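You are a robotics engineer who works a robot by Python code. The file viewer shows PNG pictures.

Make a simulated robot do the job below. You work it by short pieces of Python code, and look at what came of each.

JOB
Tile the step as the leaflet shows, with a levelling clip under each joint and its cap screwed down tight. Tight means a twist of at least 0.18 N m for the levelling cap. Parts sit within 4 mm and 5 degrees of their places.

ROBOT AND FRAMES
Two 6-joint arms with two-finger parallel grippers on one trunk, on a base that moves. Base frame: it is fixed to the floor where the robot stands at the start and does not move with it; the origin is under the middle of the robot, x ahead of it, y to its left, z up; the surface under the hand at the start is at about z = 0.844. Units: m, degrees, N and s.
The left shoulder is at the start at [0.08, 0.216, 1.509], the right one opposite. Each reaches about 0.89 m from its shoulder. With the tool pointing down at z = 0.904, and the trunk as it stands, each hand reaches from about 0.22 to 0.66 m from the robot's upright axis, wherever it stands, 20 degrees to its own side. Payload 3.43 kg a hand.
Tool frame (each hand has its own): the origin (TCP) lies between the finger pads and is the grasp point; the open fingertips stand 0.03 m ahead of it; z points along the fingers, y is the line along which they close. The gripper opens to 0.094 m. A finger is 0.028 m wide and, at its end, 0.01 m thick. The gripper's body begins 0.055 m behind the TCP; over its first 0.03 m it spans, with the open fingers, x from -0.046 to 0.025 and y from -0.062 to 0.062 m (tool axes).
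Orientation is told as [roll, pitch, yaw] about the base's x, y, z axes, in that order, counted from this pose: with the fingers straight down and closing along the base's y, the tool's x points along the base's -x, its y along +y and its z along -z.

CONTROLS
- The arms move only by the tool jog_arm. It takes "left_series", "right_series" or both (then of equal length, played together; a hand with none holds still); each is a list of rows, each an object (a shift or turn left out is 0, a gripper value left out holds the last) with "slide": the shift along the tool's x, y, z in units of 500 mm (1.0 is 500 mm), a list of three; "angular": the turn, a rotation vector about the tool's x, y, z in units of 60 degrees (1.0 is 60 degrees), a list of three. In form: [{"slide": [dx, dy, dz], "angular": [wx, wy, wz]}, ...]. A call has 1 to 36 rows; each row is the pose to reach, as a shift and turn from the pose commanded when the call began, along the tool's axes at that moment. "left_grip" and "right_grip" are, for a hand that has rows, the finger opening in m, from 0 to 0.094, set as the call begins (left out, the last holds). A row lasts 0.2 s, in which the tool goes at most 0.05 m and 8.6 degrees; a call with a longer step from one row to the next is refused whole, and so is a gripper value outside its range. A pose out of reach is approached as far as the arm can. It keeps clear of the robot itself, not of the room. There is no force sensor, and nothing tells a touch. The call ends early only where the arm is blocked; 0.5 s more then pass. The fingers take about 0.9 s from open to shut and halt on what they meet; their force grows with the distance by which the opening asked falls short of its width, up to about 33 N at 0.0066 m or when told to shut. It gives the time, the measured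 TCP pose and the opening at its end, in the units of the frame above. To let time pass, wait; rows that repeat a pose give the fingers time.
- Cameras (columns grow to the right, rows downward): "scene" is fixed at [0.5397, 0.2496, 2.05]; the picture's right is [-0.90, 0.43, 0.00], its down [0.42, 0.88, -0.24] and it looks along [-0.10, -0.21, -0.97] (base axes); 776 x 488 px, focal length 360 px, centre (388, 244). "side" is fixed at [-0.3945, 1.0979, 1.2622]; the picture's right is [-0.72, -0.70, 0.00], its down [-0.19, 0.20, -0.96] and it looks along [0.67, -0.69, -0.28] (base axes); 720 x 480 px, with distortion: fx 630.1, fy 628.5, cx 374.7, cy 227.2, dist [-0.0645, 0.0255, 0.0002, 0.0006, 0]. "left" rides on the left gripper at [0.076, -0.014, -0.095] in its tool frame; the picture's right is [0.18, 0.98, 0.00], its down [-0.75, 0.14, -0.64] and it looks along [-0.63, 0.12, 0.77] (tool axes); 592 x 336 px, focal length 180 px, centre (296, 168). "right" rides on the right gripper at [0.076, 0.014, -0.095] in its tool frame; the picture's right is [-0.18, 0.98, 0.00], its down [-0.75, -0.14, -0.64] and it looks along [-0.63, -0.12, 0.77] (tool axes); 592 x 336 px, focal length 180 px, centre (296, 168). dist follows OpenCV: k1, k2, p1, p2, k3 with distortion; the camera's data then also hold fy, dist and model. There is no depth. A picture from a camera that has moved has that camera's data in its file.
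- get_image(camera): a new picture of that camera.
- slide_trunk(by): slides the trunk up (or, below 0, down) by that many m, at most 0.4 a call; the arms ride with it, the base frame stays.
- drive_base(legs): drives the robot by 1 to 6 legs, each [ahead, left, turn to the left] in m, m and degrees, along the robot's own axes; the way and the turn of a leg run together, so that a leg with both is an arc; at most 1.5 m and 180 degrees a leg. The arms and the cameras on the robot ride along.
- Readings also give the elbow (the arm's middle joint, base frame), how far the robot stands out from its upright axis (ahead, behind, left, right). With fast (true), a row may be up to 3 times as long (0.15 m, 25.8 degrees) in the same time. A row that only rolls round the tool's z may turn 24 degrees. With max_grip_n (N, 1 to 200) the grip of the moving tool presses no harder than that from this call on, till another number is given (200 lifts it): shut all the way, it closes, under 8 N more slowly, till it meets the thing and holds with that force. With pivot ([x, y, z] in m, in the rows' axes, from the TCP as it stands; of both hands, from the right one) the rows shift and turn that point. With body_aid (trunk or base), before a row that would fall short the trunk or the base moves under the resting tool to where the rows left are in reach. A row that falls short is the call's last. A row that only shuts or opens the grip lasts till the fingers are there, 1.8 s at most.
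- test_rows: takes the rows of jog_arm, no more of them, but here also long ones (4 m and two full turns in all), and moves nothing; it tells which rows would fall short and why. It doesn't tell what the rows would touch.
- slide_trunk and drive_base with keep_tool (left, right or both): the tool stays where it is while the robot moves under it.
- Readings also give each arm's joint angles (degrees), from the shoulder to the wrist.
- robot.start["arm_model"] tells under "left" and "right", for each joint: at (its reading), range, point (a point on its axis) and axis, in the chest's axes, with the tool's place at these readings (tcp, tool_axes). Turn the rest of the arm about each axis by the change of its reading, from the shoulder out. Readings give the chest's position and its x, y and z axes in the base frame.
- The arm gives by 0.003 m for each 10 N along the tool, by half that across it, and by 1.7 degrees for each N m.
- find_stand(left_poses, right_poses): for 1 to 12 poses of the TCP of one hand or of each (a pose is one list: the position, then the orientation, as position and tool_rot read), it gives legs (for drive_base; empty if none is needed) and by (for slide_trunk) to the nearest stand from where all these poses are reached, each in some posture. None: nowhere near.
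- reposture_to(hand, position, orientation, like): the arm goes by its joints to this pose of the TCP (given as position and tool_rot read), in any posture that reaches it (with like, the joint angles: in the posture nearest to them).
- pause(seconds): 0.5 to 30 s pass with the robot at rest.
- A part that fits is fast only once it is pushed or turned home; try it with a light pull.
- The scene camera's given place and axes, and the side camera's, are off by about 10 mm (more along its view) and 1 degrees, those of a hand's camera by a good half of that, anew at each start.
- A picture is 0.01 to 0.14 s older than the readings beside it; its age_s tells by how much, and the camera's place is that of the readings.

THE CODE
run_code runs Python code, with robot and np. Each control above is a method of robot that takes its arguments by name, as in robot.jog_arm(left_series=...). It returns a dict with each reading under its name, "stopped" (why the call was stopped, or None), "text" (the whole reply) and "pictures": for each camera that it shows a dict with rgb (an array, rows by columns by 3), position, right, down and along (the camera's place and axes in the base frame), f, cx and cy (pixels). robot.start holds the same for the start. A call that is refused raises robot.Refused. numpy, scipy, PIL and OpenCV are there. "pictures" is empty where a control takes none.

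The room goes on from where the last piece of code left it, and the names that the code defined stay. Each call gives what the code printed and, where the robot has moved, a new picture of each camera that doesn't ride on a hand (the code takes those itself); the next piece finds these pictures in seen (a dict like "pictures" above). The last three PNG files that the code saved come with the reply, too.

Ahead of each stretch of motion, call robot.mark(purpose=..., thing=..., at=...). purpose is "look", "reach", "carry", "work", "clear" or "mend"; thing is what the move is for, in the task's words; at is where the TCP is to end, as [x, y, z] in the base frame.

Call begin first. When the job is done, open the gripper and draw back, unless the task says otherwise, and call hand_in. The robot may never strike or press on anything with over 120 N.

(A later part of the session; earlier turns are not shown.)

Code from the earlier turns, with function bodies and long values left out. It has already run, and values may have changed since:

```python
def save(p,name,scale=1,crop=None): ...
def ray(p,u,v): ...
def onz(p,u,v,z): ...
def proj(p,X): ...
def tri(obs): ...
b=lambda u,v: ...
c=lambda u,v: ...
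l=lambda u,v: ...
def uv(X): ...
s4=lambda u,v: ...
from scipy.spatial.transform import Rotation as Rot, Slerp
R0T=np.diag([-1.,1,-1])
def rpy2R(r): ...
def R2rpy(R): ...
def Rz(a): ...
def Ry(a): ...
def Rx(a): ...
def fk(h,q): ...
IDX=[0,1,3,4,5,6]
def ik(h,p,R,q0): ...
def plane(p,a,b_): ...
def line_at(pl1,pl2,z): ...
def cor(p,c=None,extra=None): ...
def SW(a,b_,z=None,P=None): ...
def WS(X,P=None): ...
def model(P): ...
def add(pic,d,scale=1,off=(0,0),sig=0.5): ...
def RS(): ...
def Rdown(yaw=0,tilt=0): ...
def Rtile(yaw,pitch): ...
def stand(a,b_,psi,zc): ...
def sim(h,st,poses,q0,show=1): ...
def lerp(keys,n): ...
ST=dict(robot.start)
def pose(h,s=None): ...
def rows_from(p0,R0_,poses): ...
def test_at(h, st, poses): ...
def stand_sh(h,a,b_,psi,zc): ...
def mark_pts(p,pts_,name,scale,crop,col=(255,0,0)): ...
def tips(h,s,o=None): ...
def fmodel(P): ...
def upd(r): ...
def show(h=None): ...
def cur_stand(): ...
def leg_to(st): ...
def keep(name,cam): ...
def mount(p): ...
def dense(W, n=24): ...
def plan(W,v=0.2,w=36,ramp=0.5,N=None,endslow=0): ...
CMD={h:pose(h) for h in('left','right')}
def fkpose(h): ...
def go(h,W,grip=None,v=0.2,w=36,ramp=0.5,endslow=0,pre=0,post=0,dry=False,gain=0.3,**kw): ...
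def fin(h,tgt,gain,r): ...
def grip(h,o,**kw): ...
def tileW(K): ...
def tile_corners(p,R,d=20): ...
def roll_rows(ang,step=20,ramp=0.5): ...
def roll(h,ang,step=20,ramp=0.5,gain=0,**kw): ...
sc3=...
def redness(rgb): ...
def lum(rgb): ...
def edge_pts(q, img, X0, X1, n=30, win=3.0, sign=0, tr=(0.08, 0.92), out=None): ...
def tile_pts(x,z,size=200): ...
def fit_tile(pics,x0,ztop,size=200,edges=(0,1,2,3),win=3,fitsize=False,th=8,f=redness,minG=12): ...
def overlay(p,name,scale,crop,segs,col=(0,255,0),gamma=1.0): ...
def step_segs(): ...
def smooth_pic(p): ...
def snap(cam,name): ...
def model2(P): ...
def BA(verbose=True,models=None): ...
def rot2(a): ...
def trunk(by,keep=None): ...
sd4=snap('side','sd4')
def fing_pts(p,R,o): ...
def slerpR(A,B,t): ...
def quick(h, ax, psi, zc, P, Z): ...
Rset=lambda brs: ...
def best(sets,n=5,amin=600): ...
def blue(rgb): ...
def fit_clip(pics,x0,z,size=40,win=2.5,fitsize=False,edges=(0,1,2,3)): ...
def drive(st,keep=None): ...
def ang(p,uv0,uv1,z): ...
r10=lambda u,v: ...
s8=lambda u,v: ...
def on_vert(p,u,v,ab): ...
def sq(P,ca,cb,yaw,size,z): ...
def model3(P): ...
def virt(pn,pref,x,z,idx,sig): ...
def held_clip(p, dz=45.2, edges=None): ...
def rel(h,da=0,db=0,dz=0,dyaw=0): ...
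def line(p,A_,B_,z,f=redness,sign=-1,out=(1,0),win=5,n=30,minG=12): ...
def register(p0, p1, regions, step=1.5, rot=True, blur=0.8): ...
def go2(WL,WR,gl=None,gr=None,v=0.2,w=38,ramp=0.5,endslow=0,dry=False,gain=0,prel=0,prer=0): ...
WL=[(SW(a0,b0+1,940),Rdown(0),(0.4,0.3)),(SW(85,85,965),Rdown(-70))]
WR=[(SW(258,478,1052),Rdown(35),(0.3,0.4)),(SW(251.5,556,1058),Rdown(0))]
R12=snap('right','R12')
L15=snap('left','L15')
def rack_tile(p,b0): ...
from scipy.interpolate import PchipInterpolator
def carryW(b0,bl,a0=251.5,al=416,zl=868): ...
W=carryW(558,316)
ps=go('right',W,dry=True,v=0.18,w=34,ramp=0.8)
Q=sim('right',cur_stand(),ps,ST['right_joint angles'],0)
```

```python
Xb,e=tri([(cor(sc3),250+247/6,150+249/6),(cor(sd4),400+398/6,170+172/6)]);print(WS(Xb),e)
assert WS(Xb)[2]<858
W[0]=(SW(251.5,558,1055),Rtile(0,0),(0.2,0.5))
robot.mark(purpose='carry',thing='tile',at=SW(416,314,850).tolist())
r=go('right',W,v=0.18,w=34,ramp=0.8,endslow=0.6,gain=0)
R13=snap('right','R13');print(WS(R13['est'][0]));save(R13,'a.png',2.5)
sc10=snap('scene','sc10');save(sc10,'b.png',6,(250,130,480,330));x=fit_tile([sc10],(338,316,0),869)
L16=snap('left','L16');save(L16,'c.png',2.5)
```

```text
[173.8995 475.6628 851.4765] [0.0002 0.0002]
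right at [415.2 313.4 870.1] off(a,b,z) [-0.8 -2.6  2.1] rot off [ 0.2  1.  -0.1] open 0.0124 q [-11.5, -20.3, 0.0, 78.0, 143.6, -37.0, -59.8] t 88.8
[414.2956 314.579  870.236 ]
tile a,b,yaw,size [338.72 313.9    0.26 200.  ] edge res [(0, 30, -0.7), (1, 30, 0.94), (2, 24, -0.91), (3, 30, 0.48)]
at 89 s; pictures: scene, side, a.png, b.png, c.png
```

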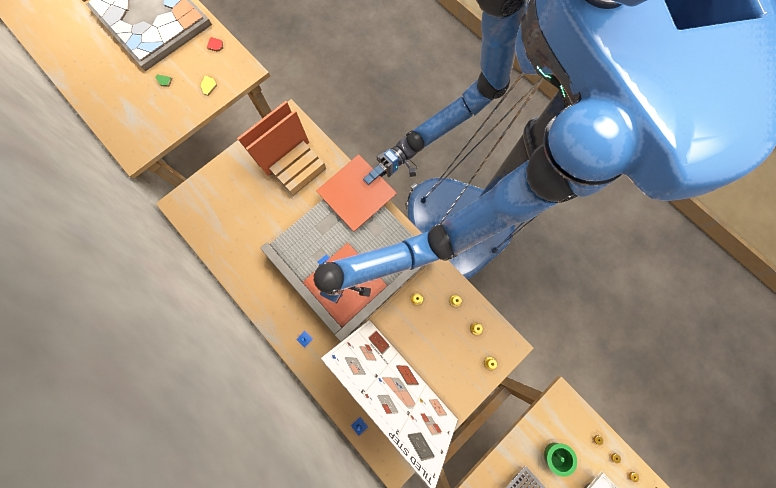

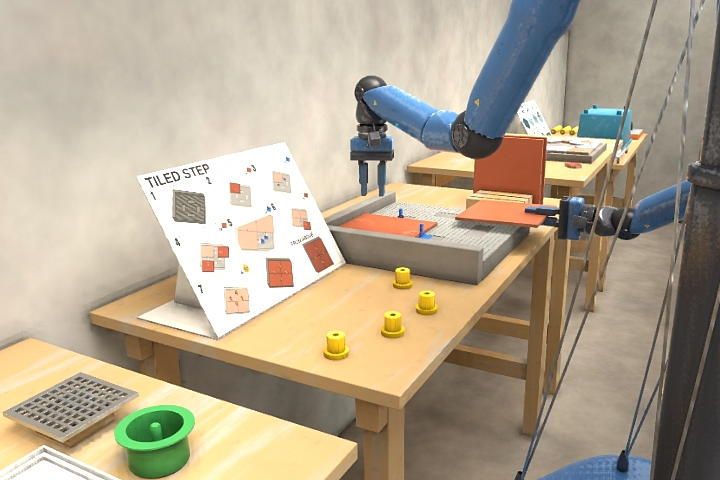

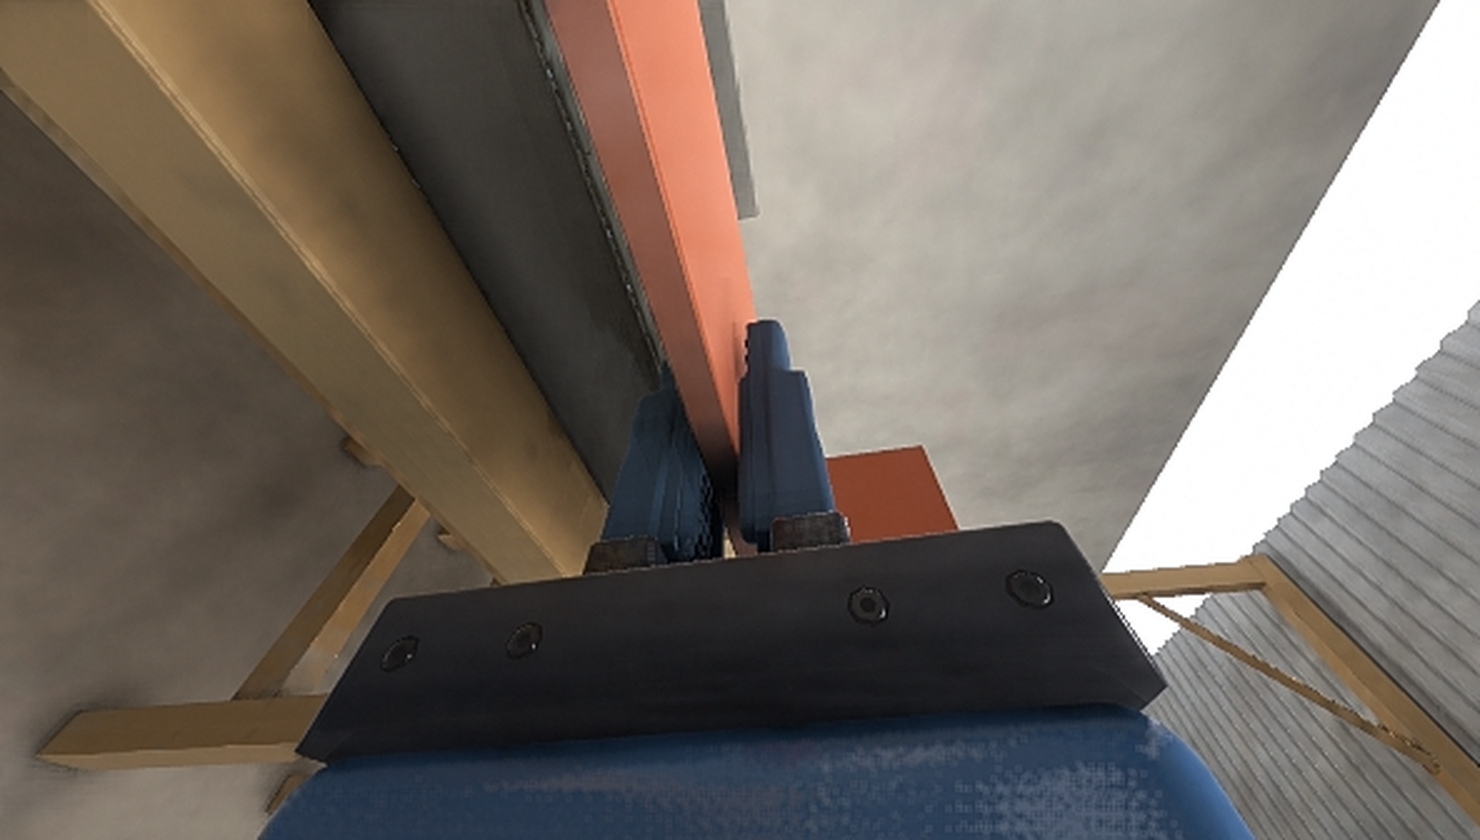

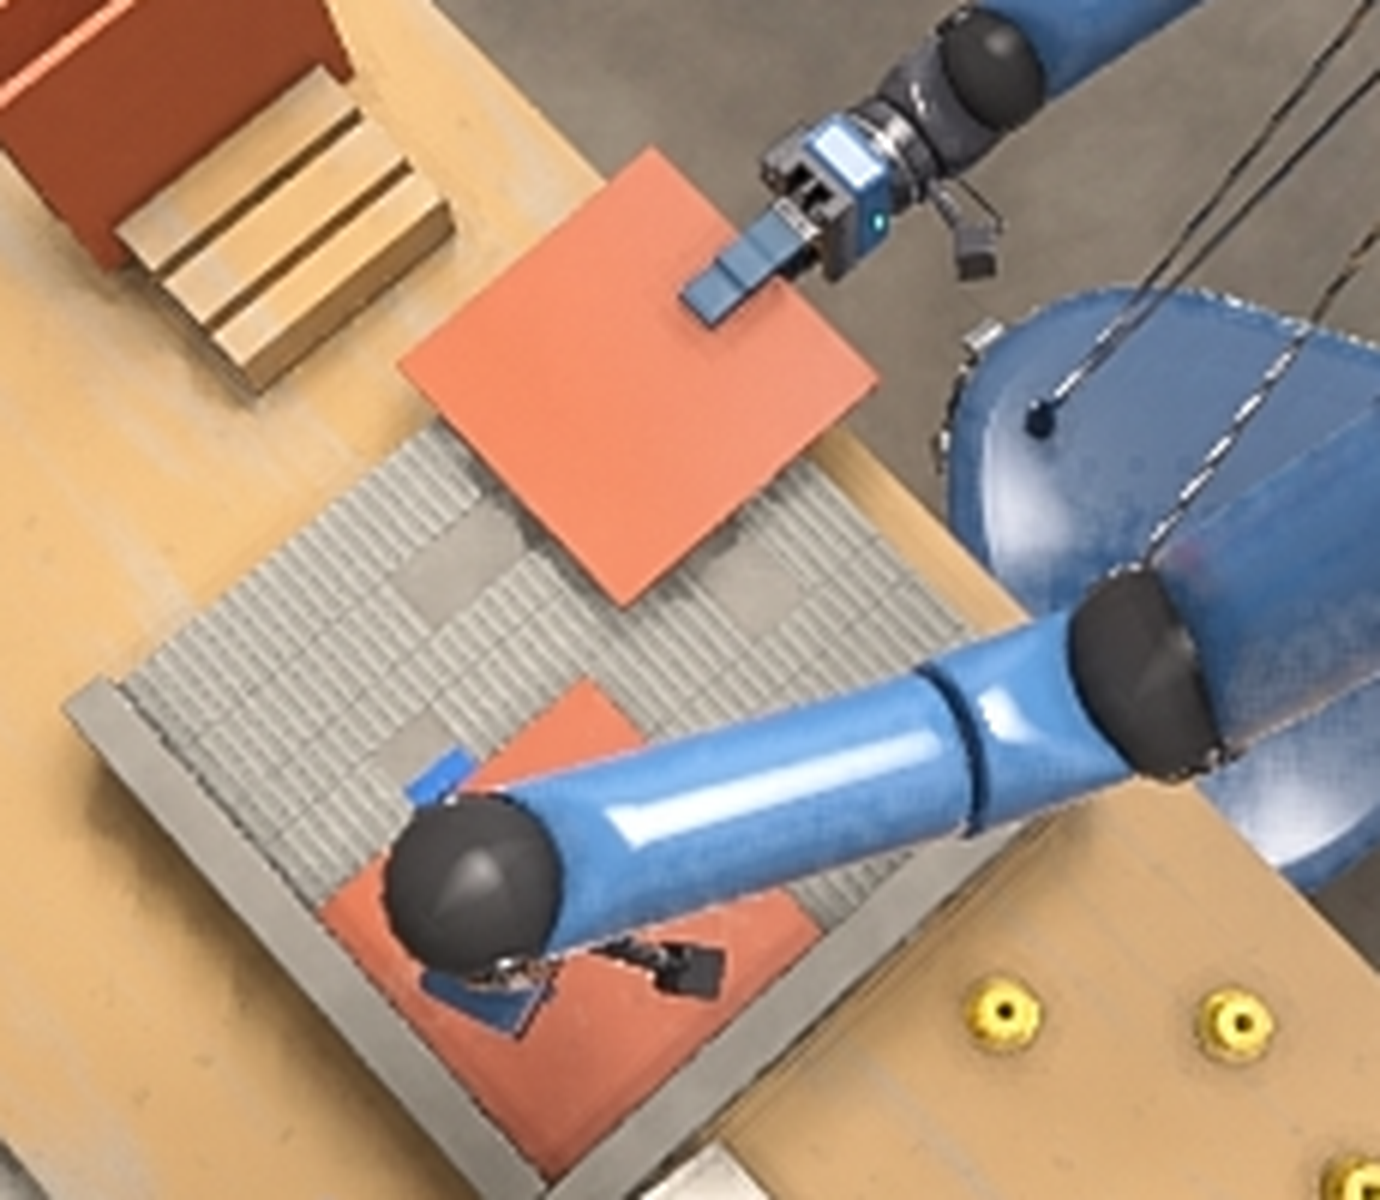

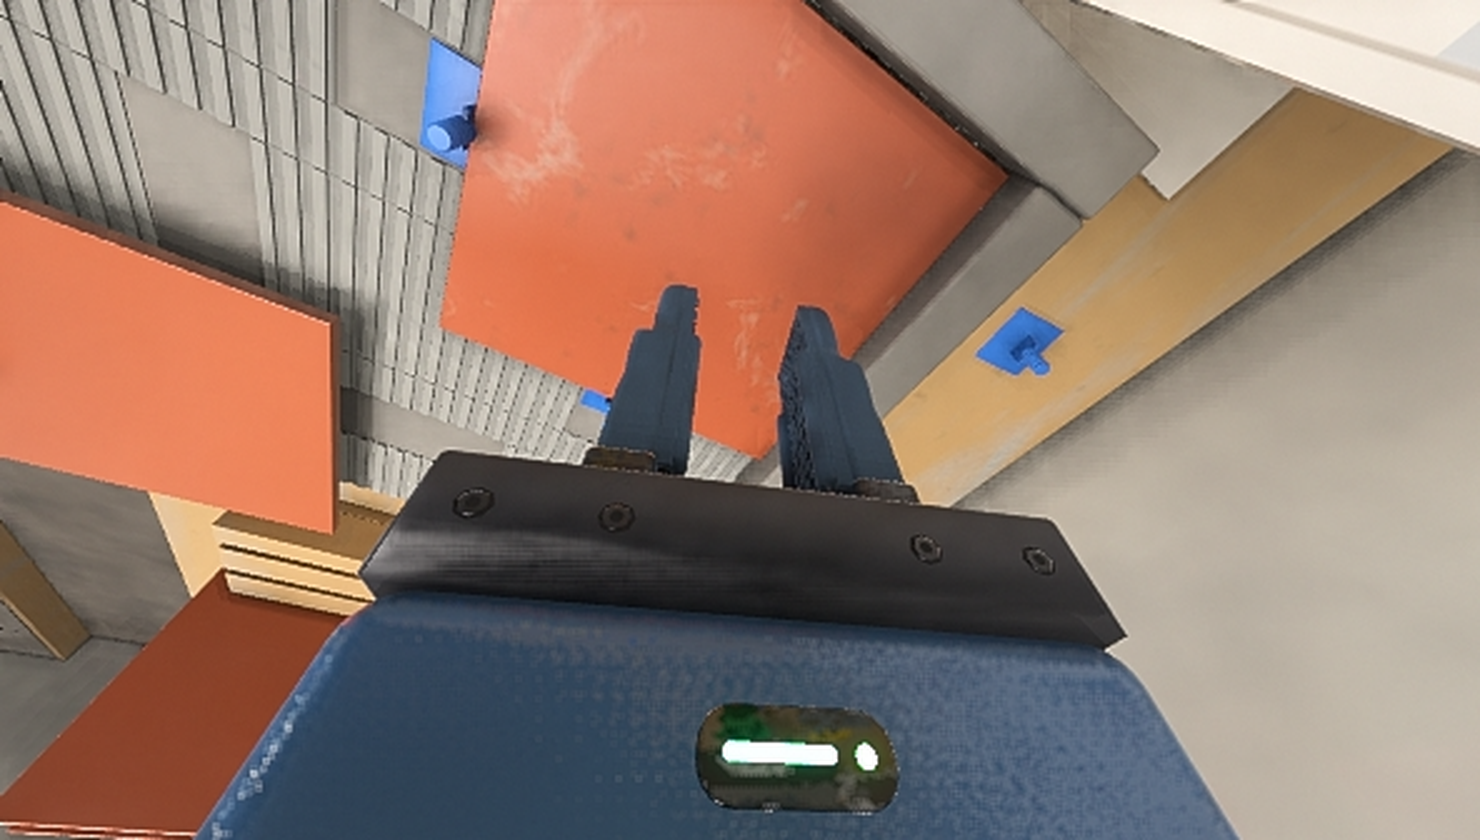

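```python
show('right')
CMD['right']=(SW(415.3,314.8,871.5),CMD['right'][1])
r=go('right',[rel('right',1.2,0,-21.2)],v=0.045,ramp=0.4,endslow=0.2,gain=0)
R14=snap('right','R14');print(WS(R14['est'][0]));save(R14,'a.png',2.5)
sc11=snap('scene','sc11');x=fit_tile([sc11],(338,314,0),853)
```

```text
right [415.2 313.4 870.1] rpy(step) [ 89.    0.2 -90.1] open 0.0124 q [-11.5, -20.3, 0.0, 78.0, 143.6, -37.0, -59.8]
chest [ 719.1   32.5 1426.6] psi -32.6 t 88.8
right at [418.6 314.7 850.1] off(a,b,z) [ 2.1 -0.1 -0.2] rot off [ 0.  -0.1  0.1] open 0.0124 q [-10.7, -17.6, 0.0, 70.5, 146.3, -42.4, -63.8] t 90.3
[417.2107 314.6225 850.1932]
tile a,b,yaw,size [340.81 313.45   0.27 200.  ] edge res [(0, 30, -0.01), (1, 30, 0.82), (2, 24, -0.01), (3, 30, 0.96)]
at 90 s; pictures: scene, side, a.png
```

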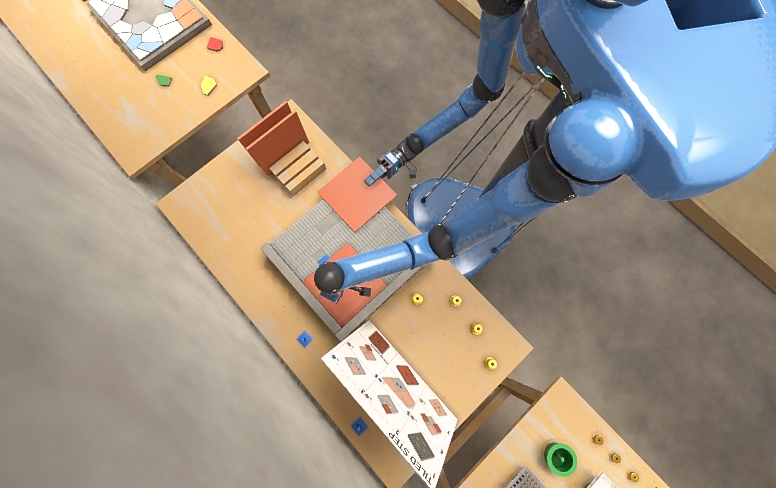

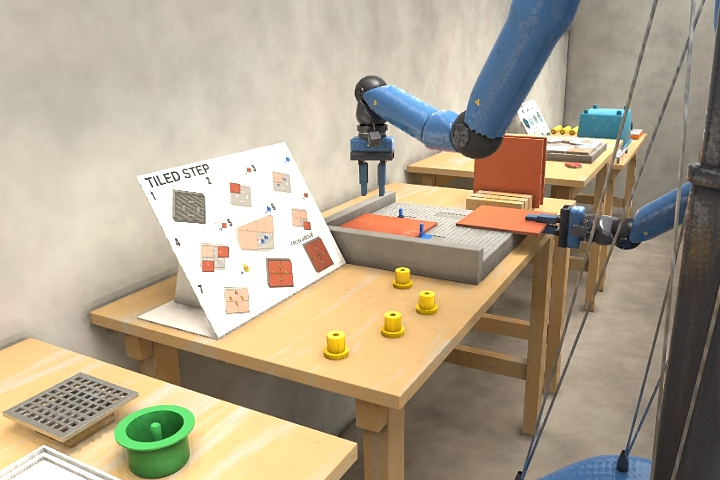

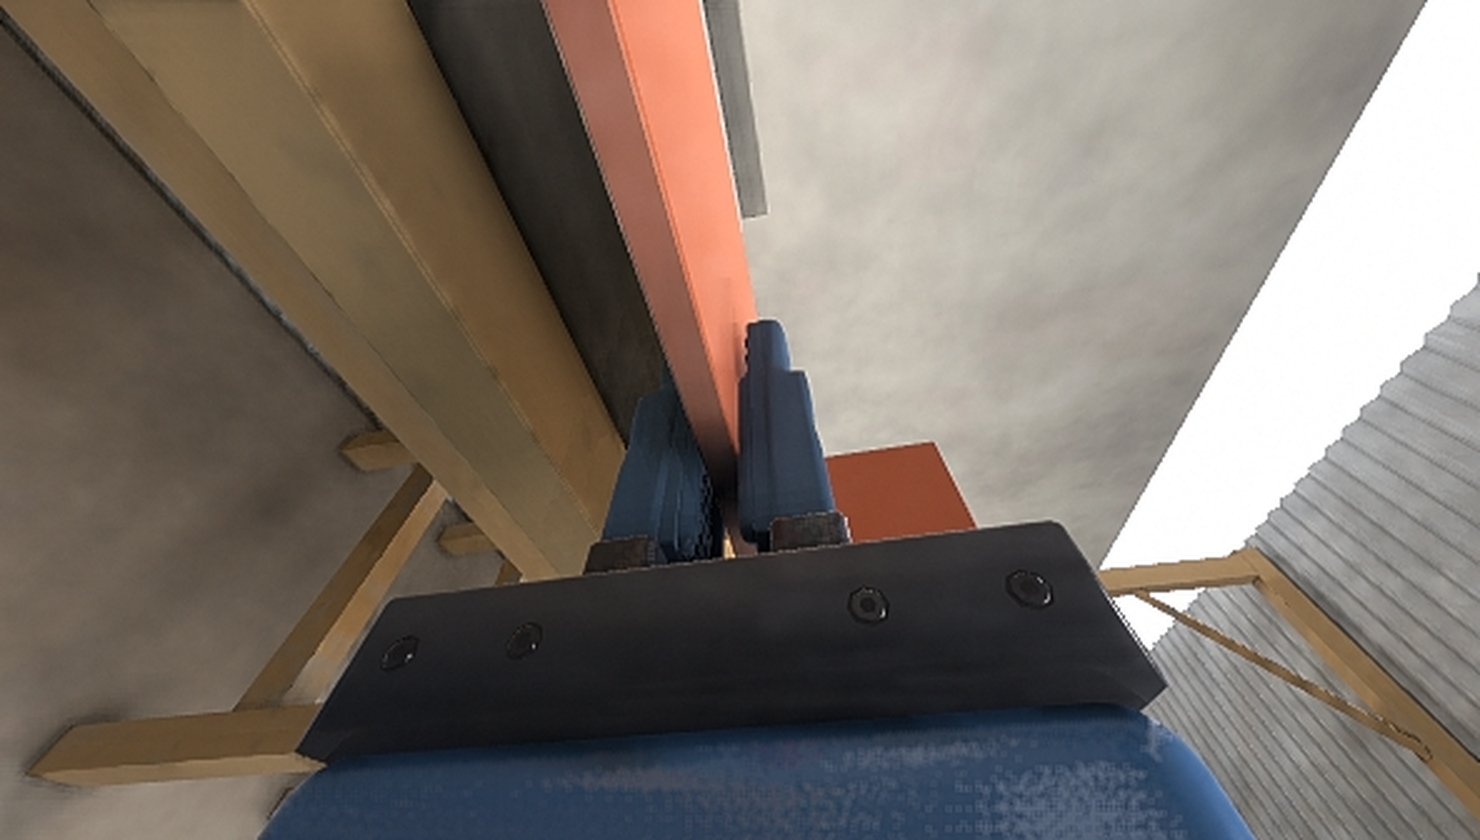

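```python
CMD['right']=(SW(417,314.7,850.3),CMD['right'][1])
def release_back():
    robot.mark(purpose='clear',thing='tile',at=rel('right',64)[0].tolist())
    return go('right',[rel('right',64)],grip=0.034,pre=3,v=0.15,ramp=0.4,gain=0.2)
go('right',[rel('right',64)],dry=True)
r=release_back()
W=[(SW(512,314,868),slerpR(CMD['right'][1],Rdown(0),0.45)),(SW(468,313.5,877.7),Rdown(0))]
ps=go('right',W,dry=True,w=40)
mins=[float(fing_pts(p,R,0.094)[:,0].min().round()) for p,R in ps];print(mins)
if min(mins)>446:
    robot.mark(purpose='reach',thing='tile',at=SW(455,313.5,877.7).tolist())
    r=go('right',W,grip=0.094,w=40,endslow=0.2,gain=0.2)
    R15=snap('right','R15');print(WS(R15['est'][0]));save(R15,'a.png',2.5)
    x=fit_tile([R15],(340,313.5,0),852.5,edges=(1,2,3),fitsize=True,win=5)
```

```text
5 rows every row is in reach
right at [480.8 315.7 848. ] off(a,b,z) [-0.2  1.  -2.3] rot off [ 0.  -0.1  0.1] open 0.0347 q [3.2, -24.5, 0.0, 74.0, 132.1, -52.0, -55.7] t 93.4
18 rows right hand would fall short: row 5, 6, 7, 8, 9, 10 (row 5: the arm would meet the robot's body; short by 0.003 m and 5.0 degrees; another posture of the arm reaches the last pose; with body_aid the robot looks for a place from which the rows are in reach)
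[451.0, 450.0, 450.0, 451.0, 452.0, 453.0, 454.0, 454.0, 454.0, 453.0, 453.0, 452.0, 451.0, 451.0, 452.0, 453.0, 454.0, 454.0]
right at [495.1 315.3 855.5] off(a,b,z) [ 27.1   1.8 -22.2] rot off [ 56.57 -56.7  -56.45] open 0.0939 q [18.8, -27.8, 0.0, 89.2, 90.2, -59.7, -36.9] t 94.8
[493.8154 315.4291 855.901 ]
tile a,b,yaw,size [326.17 316.46   0.23 210.08] edge res [(1, 30, 0.02), (2, 21, -0.11), (3, 30, 0.0)]
at 95 s; pictures: scene, side, a.png
```

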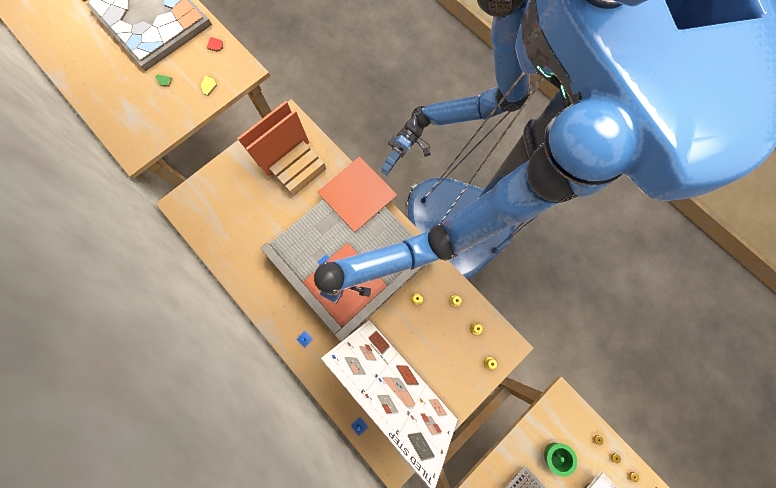

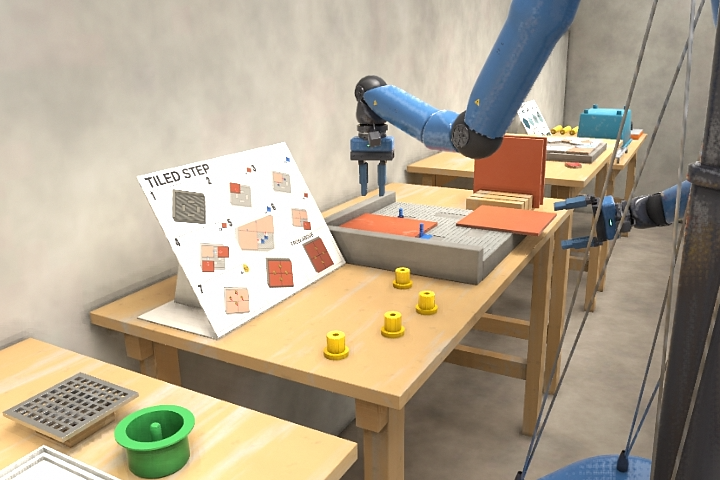

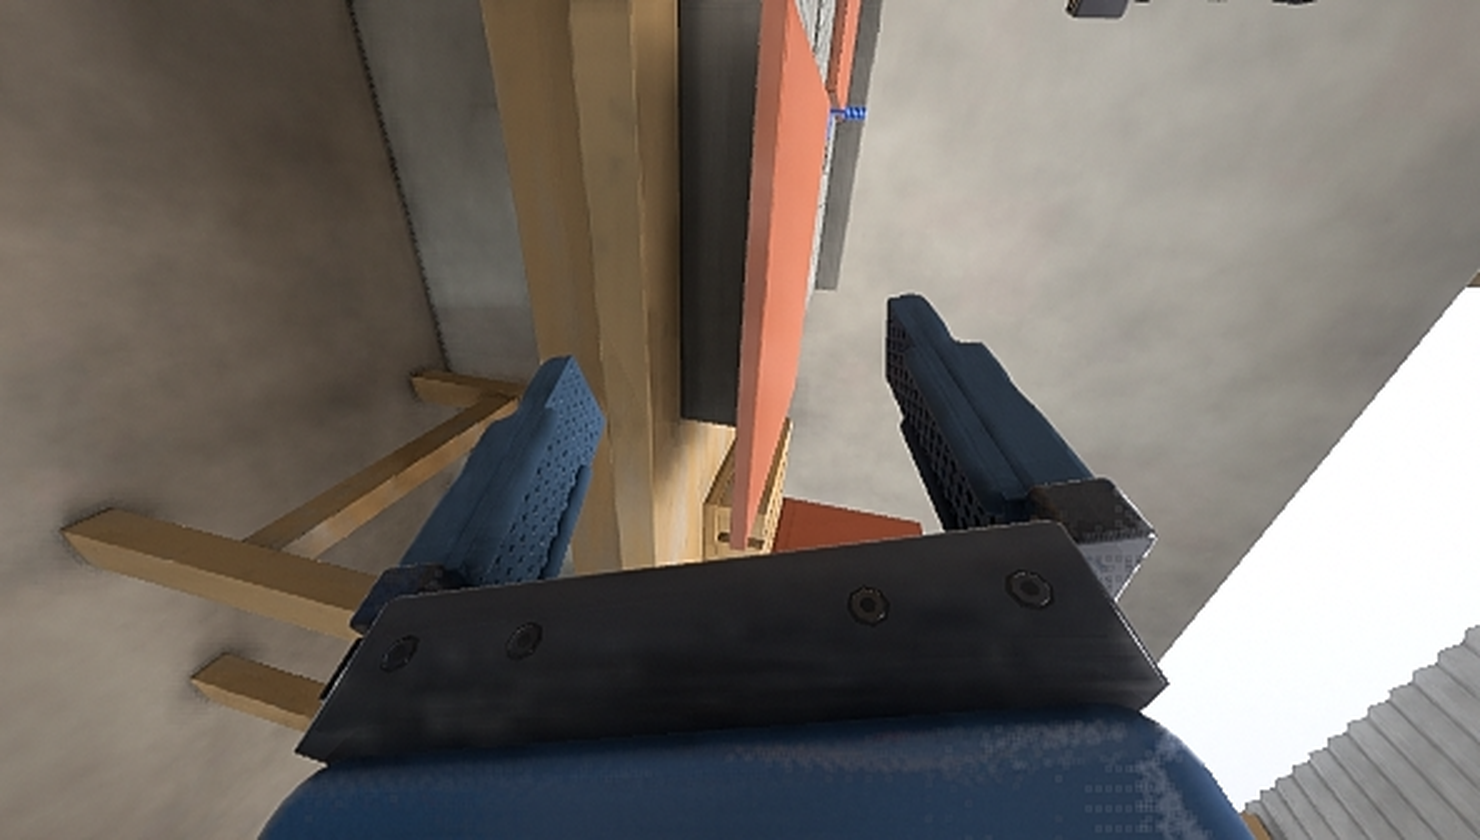

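```python
print(r['text'][:400])
CMD['right']=R15['est']
def check(h,ps):
    t=robot.test_rows(**{h+'_series':rows_from(*CMD[h],ps)})['text']
    if not t.startswith('every'): raise RuntimeError(t)
def go(h,W,grip=None,v=0.2,w=36,ramp=0.5,endslow=0,pre=0,post=0,dry=False,gain=0.0,**kw):
    s0=CMD[h];ps=[s0]*pre+plan([s0]+list(W),v,w,ramp,endslow=endslow);ps+=[ps[-1]]*post
    rows=rows_from(*s0,ps)
    if dry:
        print(len(rows),'rows',robot.test_rows(**{h+'_series':rows[:36]})['text']);return ps
    check(h,ps);a={h+'_series':rows}
    if grip is not None: a[h+'_grip']=grip
    r=upd(robot.jog_arm(**a,**kw));fin(h,ps[-1],gain,r);return r
def fin(h,tgt,gain,r):
    p,R=pose(h);dp=p-tgt[0];dw=Rot.from_matrix(R@tgt[1].T).as_rotvec()
    if r['stopped'] or np.linalg.norm(dp)>0.012 or np.linalg.norm(dw)>0.06: gain=1;print('!!',r.get('text'))
    CMD[h]=(tgt[0]+gain*dp,Rot.from_rotvec(gain*dw).as_matrix()@tgt[1])
    print(h,'at',WS(p).round(1),'off(a,b,z)',(WS(p)-WS(tgt[0])).round(1),'rot off',np.degrees(RS().T@dw).round(2),'open',ST[h+'_opening'],'q',ST[h+'_joint angles'],'t',ST['time_s'])
Rm=RS()@Ry(-42)@Rz(-48)@R0T
W=[(SW(511,305,868),Rm),(SW(468,313.5,877.7),Rdown(0))]
ps=go('right',W,dry=True,w=40)
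print([float(fing_pts(p,R,0.094)[:,0].min().round()) for p,R in ps]);sim('right',cur_stand(),ps,ST['right_joint angles'],2);
```

```text
time_s: 94.8
left_position: [0.6055, 0.0797, 0.9635]
left_tool_rot: [-0.1, 0.1, -53.1]
left_opening: 0.03
left_joint angles: [9.6, 23.3, 0.0, 84.4, 0.0, -107.9, -46.9]
left_elbow: [0.2929, 0.1161, 1.1092]
right_position: [0.278, -0.2596, 0.8555]
right_tool_rot: [75.9, -11.2, -59.1]
right_opening: 0.0939
right_joint angles: [18.8, -27.8, 0.0, 89.2, 90.2, -59.7, -36.9]
right_elbow: [-0.1141, -0.2044
16 rows every row is in reach
[451.0, 450.0, 449.0, 449.0, 449.0, 448.0, 447.0, 447.0, 446.0, 446.0, 447.0, 448.0, 450.0, 452.0, 454.0, 454.0]
0 [494. 315. 856.] [ 18. -28.  90.  89. -59. -36.] err 0.0 elb [-0.05 -0.17  1.09] wr [ 0.2  -0.26  0.91]
2 [499. 312. 860.] [ 13. -31. 100.  75. -51. -28.] err 0.0 elb [-0.07 -0.18  1.1 ] wr [ 0.2  -0.24  0.95]
4 [504. 309. 864.] [  3. -34. 109.  51. -44. -11.] err 0.0 elb [-0.09 -0.21  1.11] wr [ 0.21 -0.22  0.99]
6 [503. 307. 868.] [ -6. -32. 115.  28. -50.   5.] err 0.0 elb [-0.08 -0.23  1.1 ] wr [ 0.23 -0.2   1.02]
8 [497. 308. 871.] [-11. -27. 117.  16. -64.   7.] err 0.0 elb [-0.05 -0.24  1.09] wr [ 0.26 -0.18  1.05]
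10 [488. 310. 873.] [-15. -21. 116.  10. -78.   3.] err 0.0 elb [-0.01 -0.24  1.08] wr [ 0.3  -0.16  1.07]
12 [477. 312. 876.] [-18. -14. 113.   5. -91.  -4.] err 0.0 elb [ 0.03 -0.23  1.07] wr [ 0.33 -0.13  1.08]
14 [469. 313. 878.] [ -22.   -8.  108.    0. -100.  -10.] err 0.0 elb [ 0.07 -0.22  1.06] wr [ 0.36 -0.1   1.08]
15 [468. 314. 878.] [ -22.   -8.  108.    0. -100.  -11.] err 0.0 elb [ 0.07 -0.22  1.06] wr [ 0.36 -0.1   1.08]
at 95 s; pictures: scene, side
```

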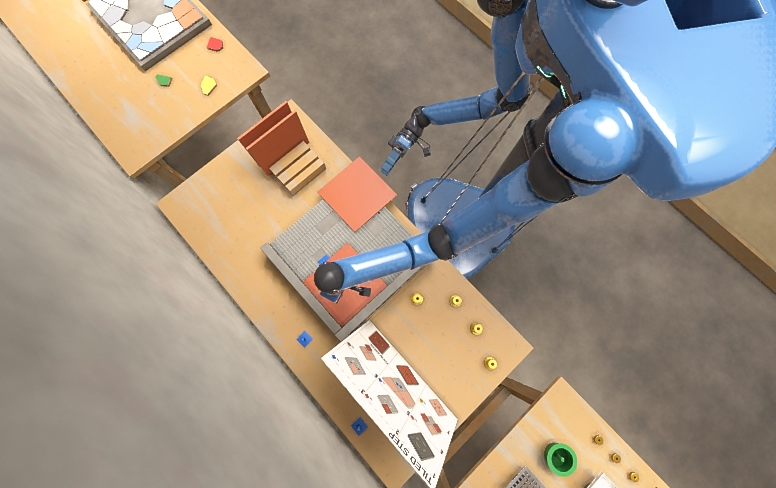

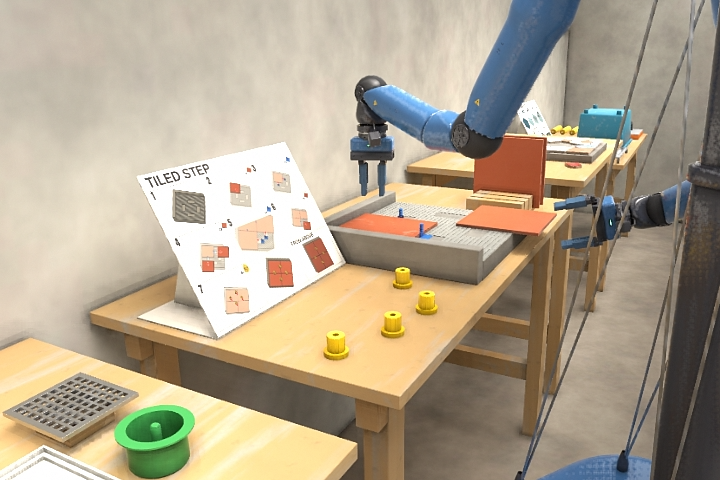

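```python
W=[(SW(517,304,868),Rm),(SW(470,313.5,878),Rdown(0))]
r=go('right',W,w=40,endslow=0.3,gain=0)
R16=snap('right','R16');print(WS(R16['est'][0]),R2rpy(RS().T@R16['est'][1]));save(R16,'a.png',2.5)
x=fit_tile([R16],(340,313.5,0),852.5,edges=(1,2,3),fitsize=True,win=5)
```

```text
right at [471.2 312.4 875.1] off(a,b,z) [ 1.2 -1.1 -2.9] rot off [0.2 0.  0.2] open 0.0939 q [-22.1, -8.5, 0.0, 108.3, 0.0, -99.8, -10.6] t 98.5
[471.0327 312.7965 875.3723] [ 0.0549 -0.0085  0.2271]
tile a,b,yaw,size [308.9  348.82 -34.74 185.4 ] edge res [(1, 14, 0.02)]
at 99 s; pictures: scene, side, a.png
```

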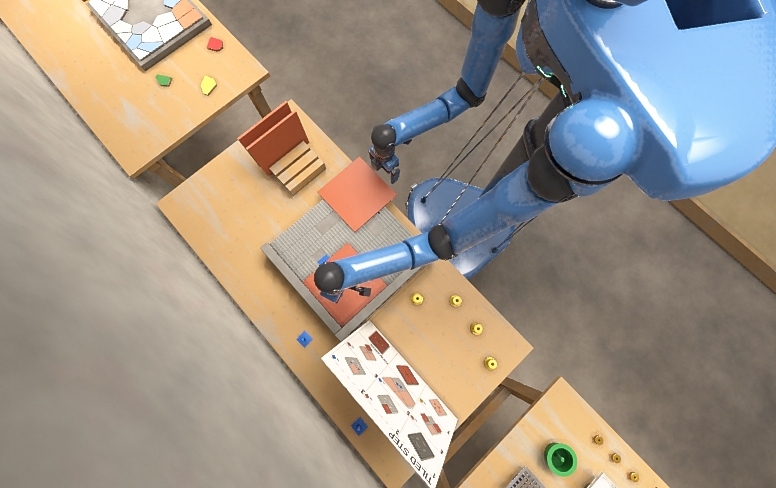

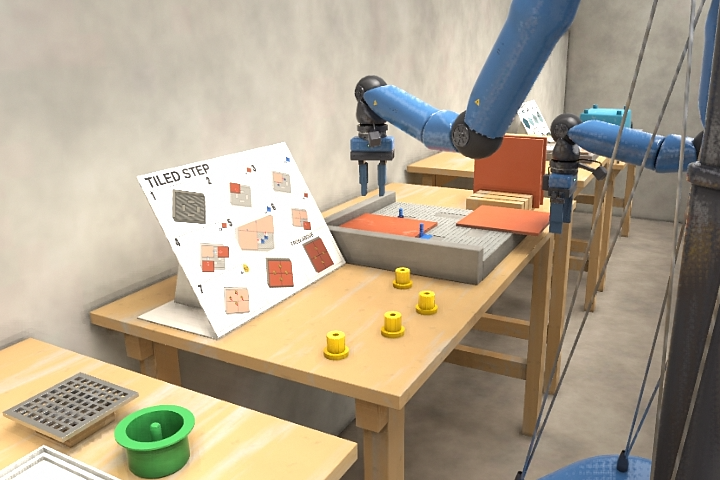

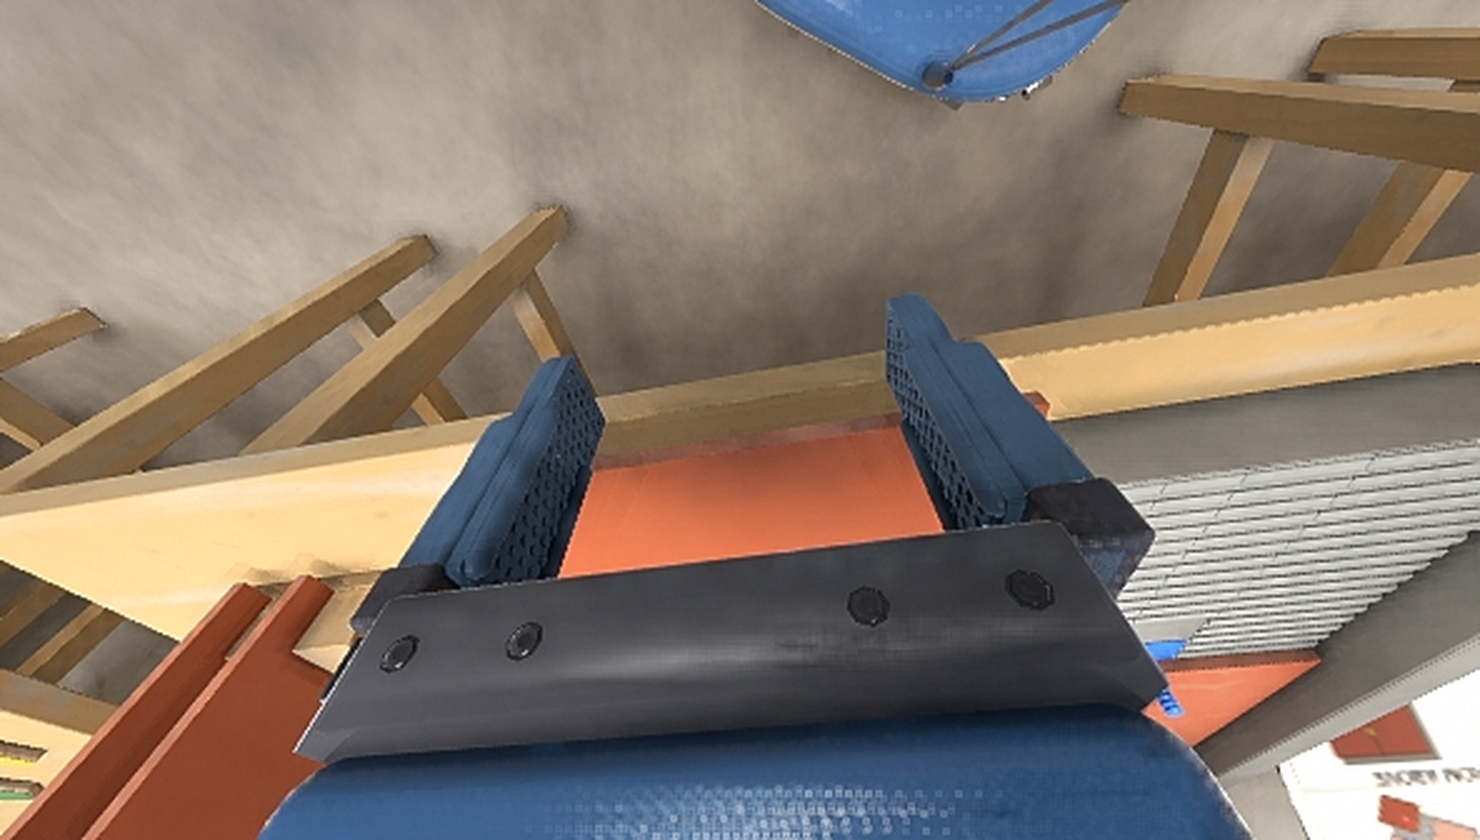

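```python
CMD['right']=(SW(470.8,312.9,875.8),Rdown(0.15))
robot.mark(purpose='work',thing='tile',at=SW(213,304.4,878).tolist())
r=go('right',[(SW(457,313.5,878),Rdown(0)),(SW(322,309.5,878),Rdown(0)),(SW(240,307,878),Rdown(0))],v=0.075,ramp=0.6,gain=0)
R17=snap('right','R17');print(WS(R17['est'][0]));save(R17,'a.png',2.5)
L17=snap('left','L17');save(L17,'b.png',7,(130,90,340,200))
sc12=snap('scene','sc12');save(sc12,'c.png',8,(250,180,420,330));x=fit_tile([sc12],(126,307,0),852.5,edges=(0,1))
```

```text
right at [239.8 308.2 877.9] off(a,b,z) [-0.2  1.2 -0.1] rot off [ 0.1  0.3 -0.2] open 0.0939 q [-27.0, 30.4, 0.0, 57.3, 0.1, -88.1, -5.4] t 102.6
[239.424  308.5282 878.6771]
tile a,b,yaw,size [125.69 309.59  -0.16 200.  ] edge res [(0, 30, -0.01), (1, 30, -0.01)]
at 103 s; pictures: scene, side, a.png, b.png, c.png
```

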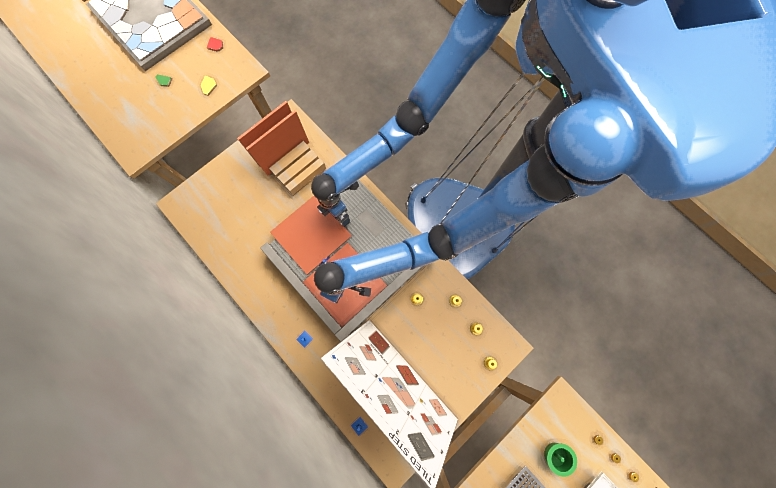

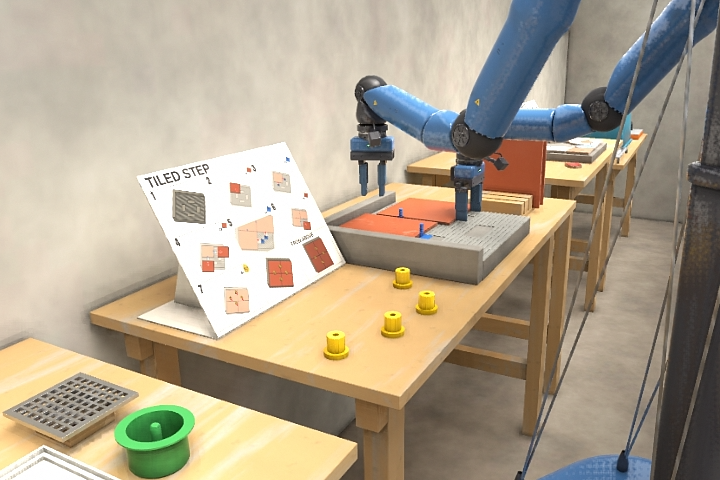

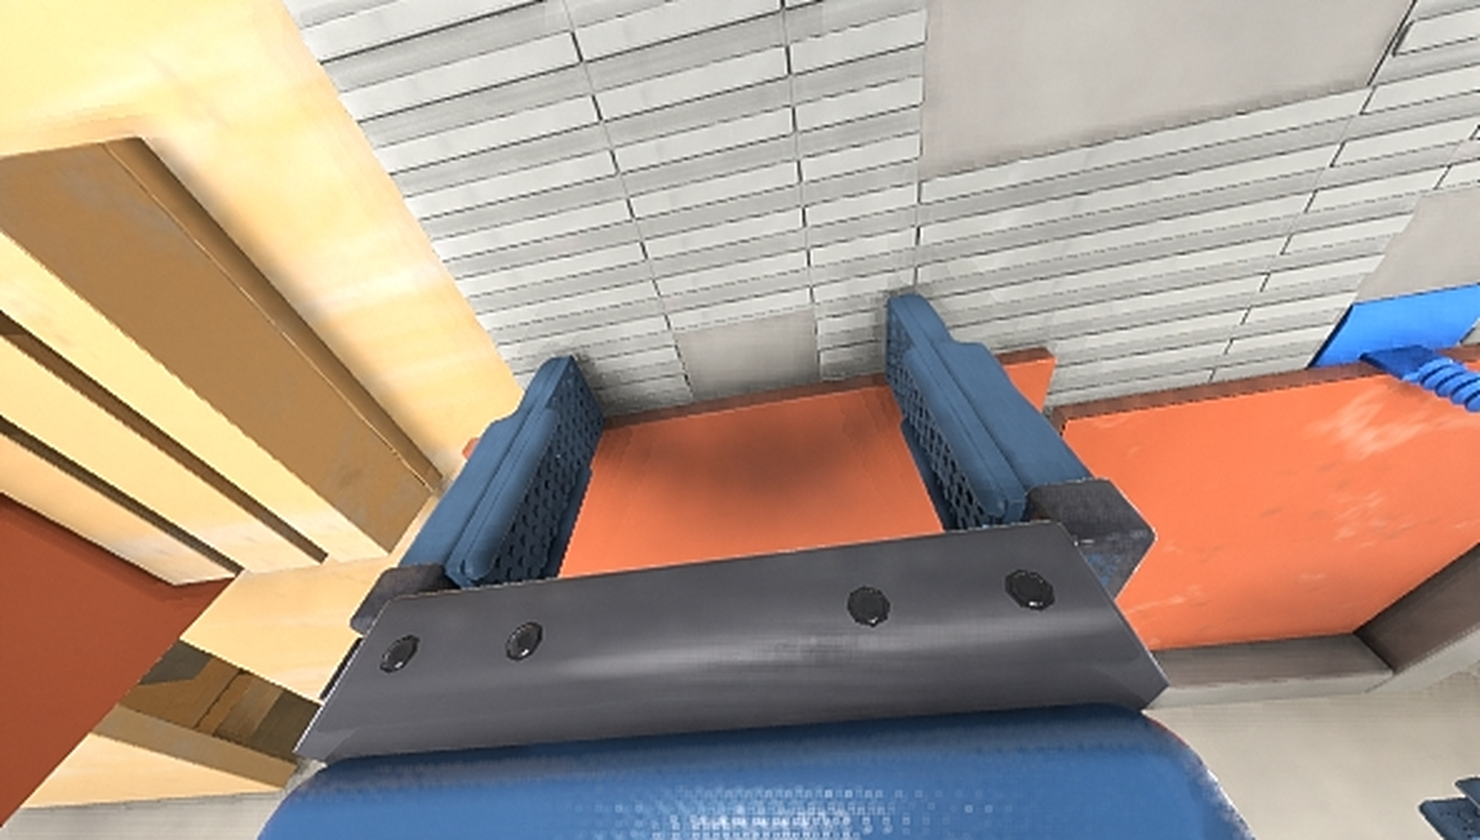

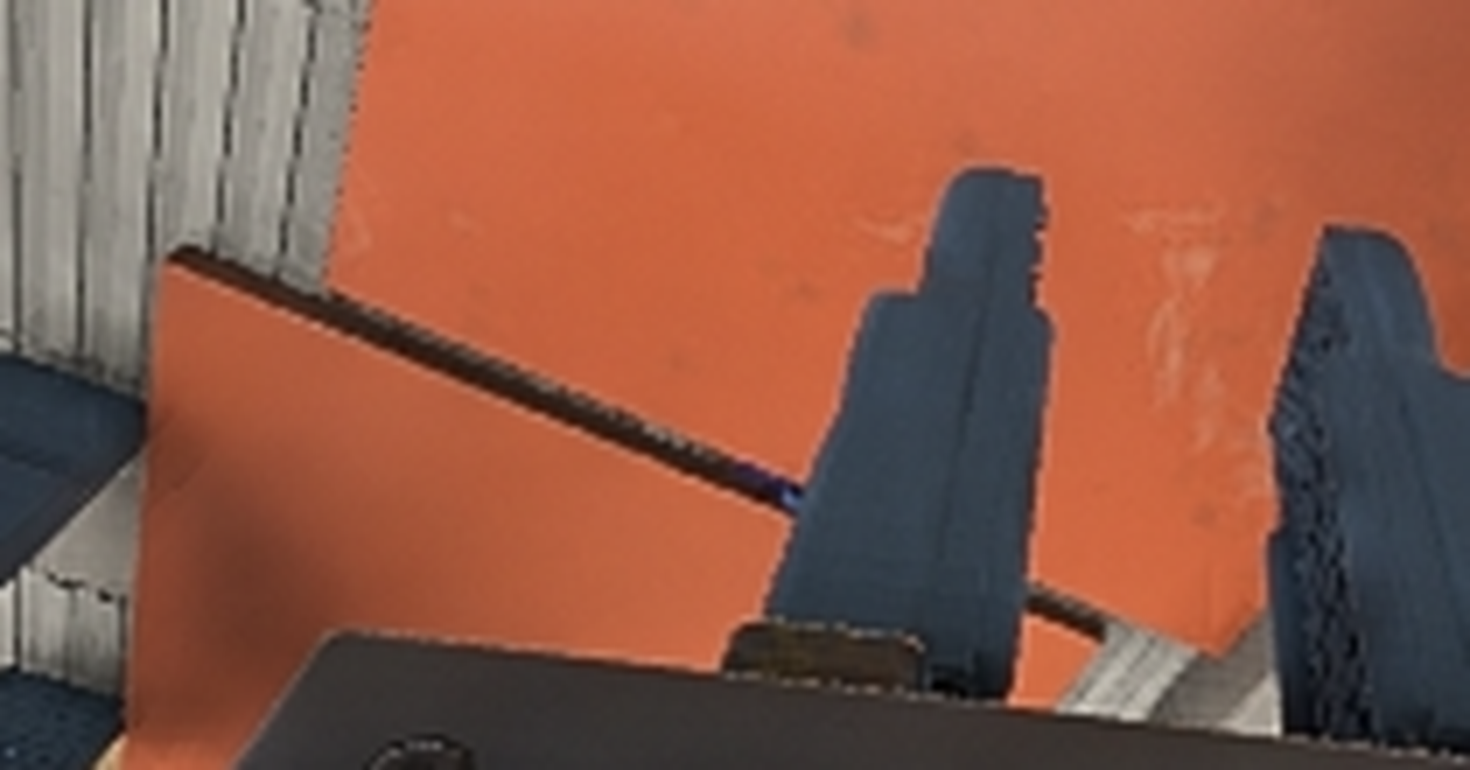

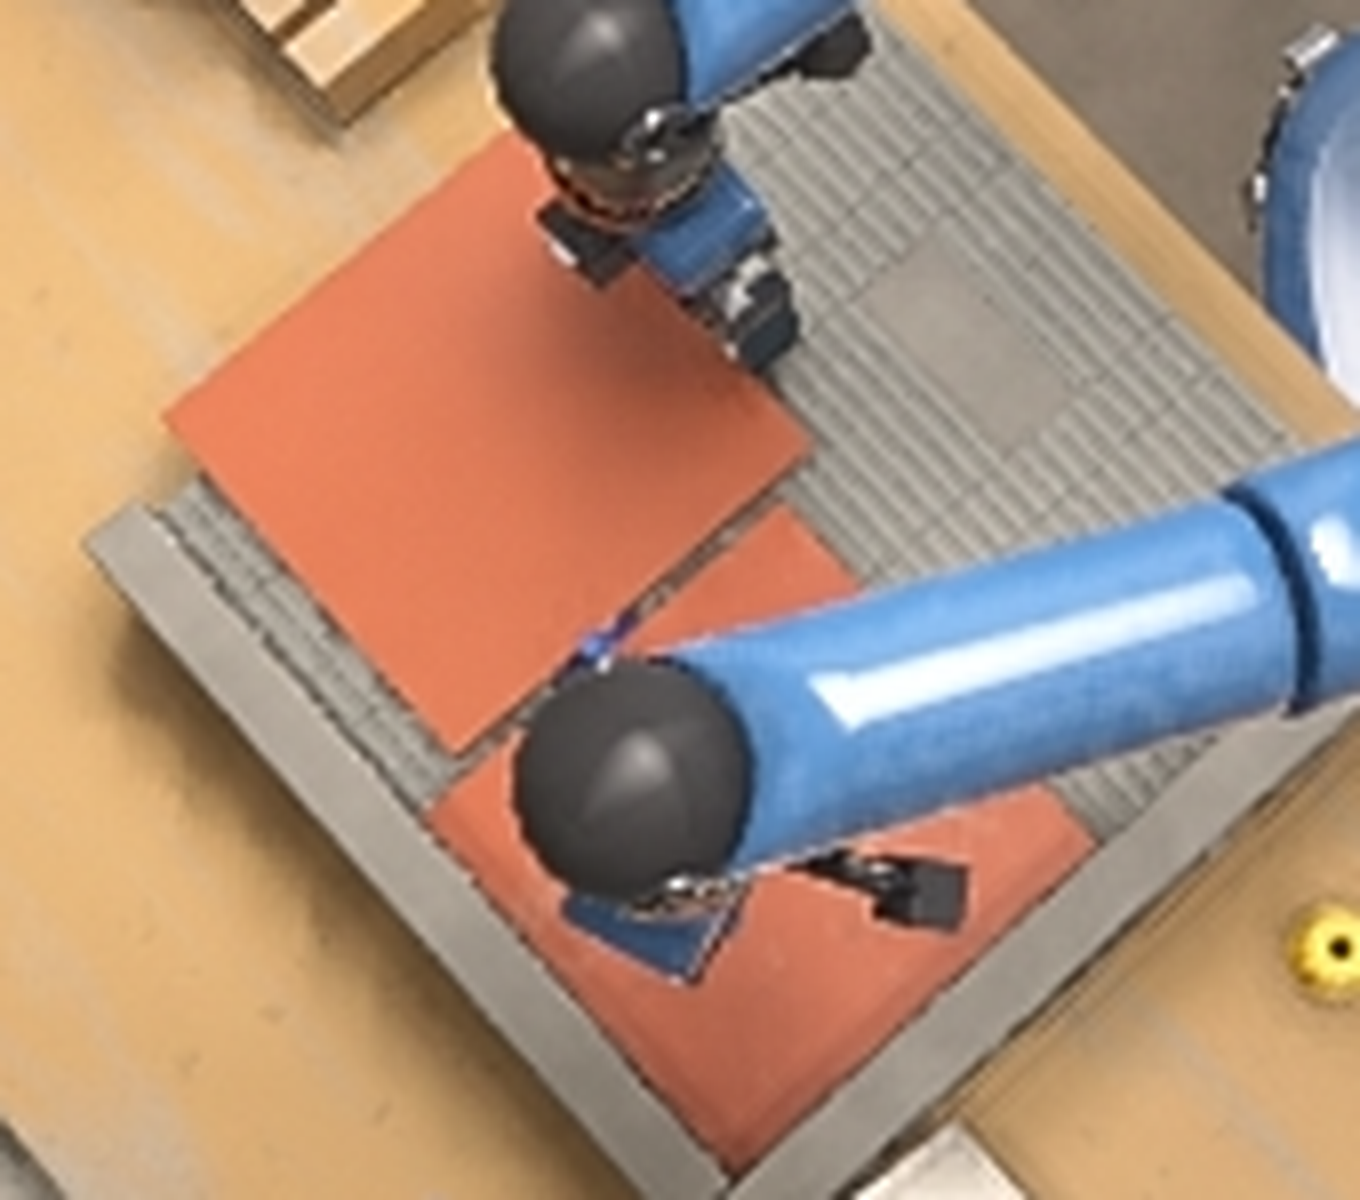

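```python
Rch=lambda r_:r_[...,0].astype(float)
def joint(p,pos,rng,axis,z=852.5,w=4):
    # widths of a dark joint between two tile tops; axis 'b': joint runs along a
    if axis=='b':
        e1=line(p,(rng[0],pos[0]),(rng[1],pos[0]),z,f=Rch,out=(0,1),win=w);e2=line(p,(rng[0],pos[1]),(rng[1],pos[1]),z,f=Rch,out=(0,-1),win=w)
    else:
        e1=line(p,(pos[0],rng[0]),(pos[0],rng[1]),z,f=Rch,out=(1,0),win=w);e2=line(p,(pos[1],rng[0]),(pos[1],rng[1]),z,f=Rch,out=(-1,0),win=w)
    print(' joint %.2f'%(e2-e1));return e1,e2
joint(L17,(201.5,209),(128,195),'b',w=3);joint(L17,(201.5,209),(30,45),'b',w=3)
line(L17,(226,215),(226,245),852.5);line(L17,(200,130),(200,190),852.5)
```

```text
line b =202.51 at 162 slope -0.01 deg n=30 sd 0.76
 line b =211.09 at 162 slope 0.10 deg n=30 sd 0.12
 joint 8.58
 line b =202.09 at 37 slope 0.19 deg n=30 sd 0.21
 line b =210.82 at 37 slope 0.21 deg n=30 sd 0.11
 joint 8.72
 line a =226.25 at 230 slope -0.84 deg n=30 sd 0.23
 line a =199.49 at 160 slope 0.01 deg n=30 sd 0.13
at 103 s; pictures: none, as the robot has not moved
```

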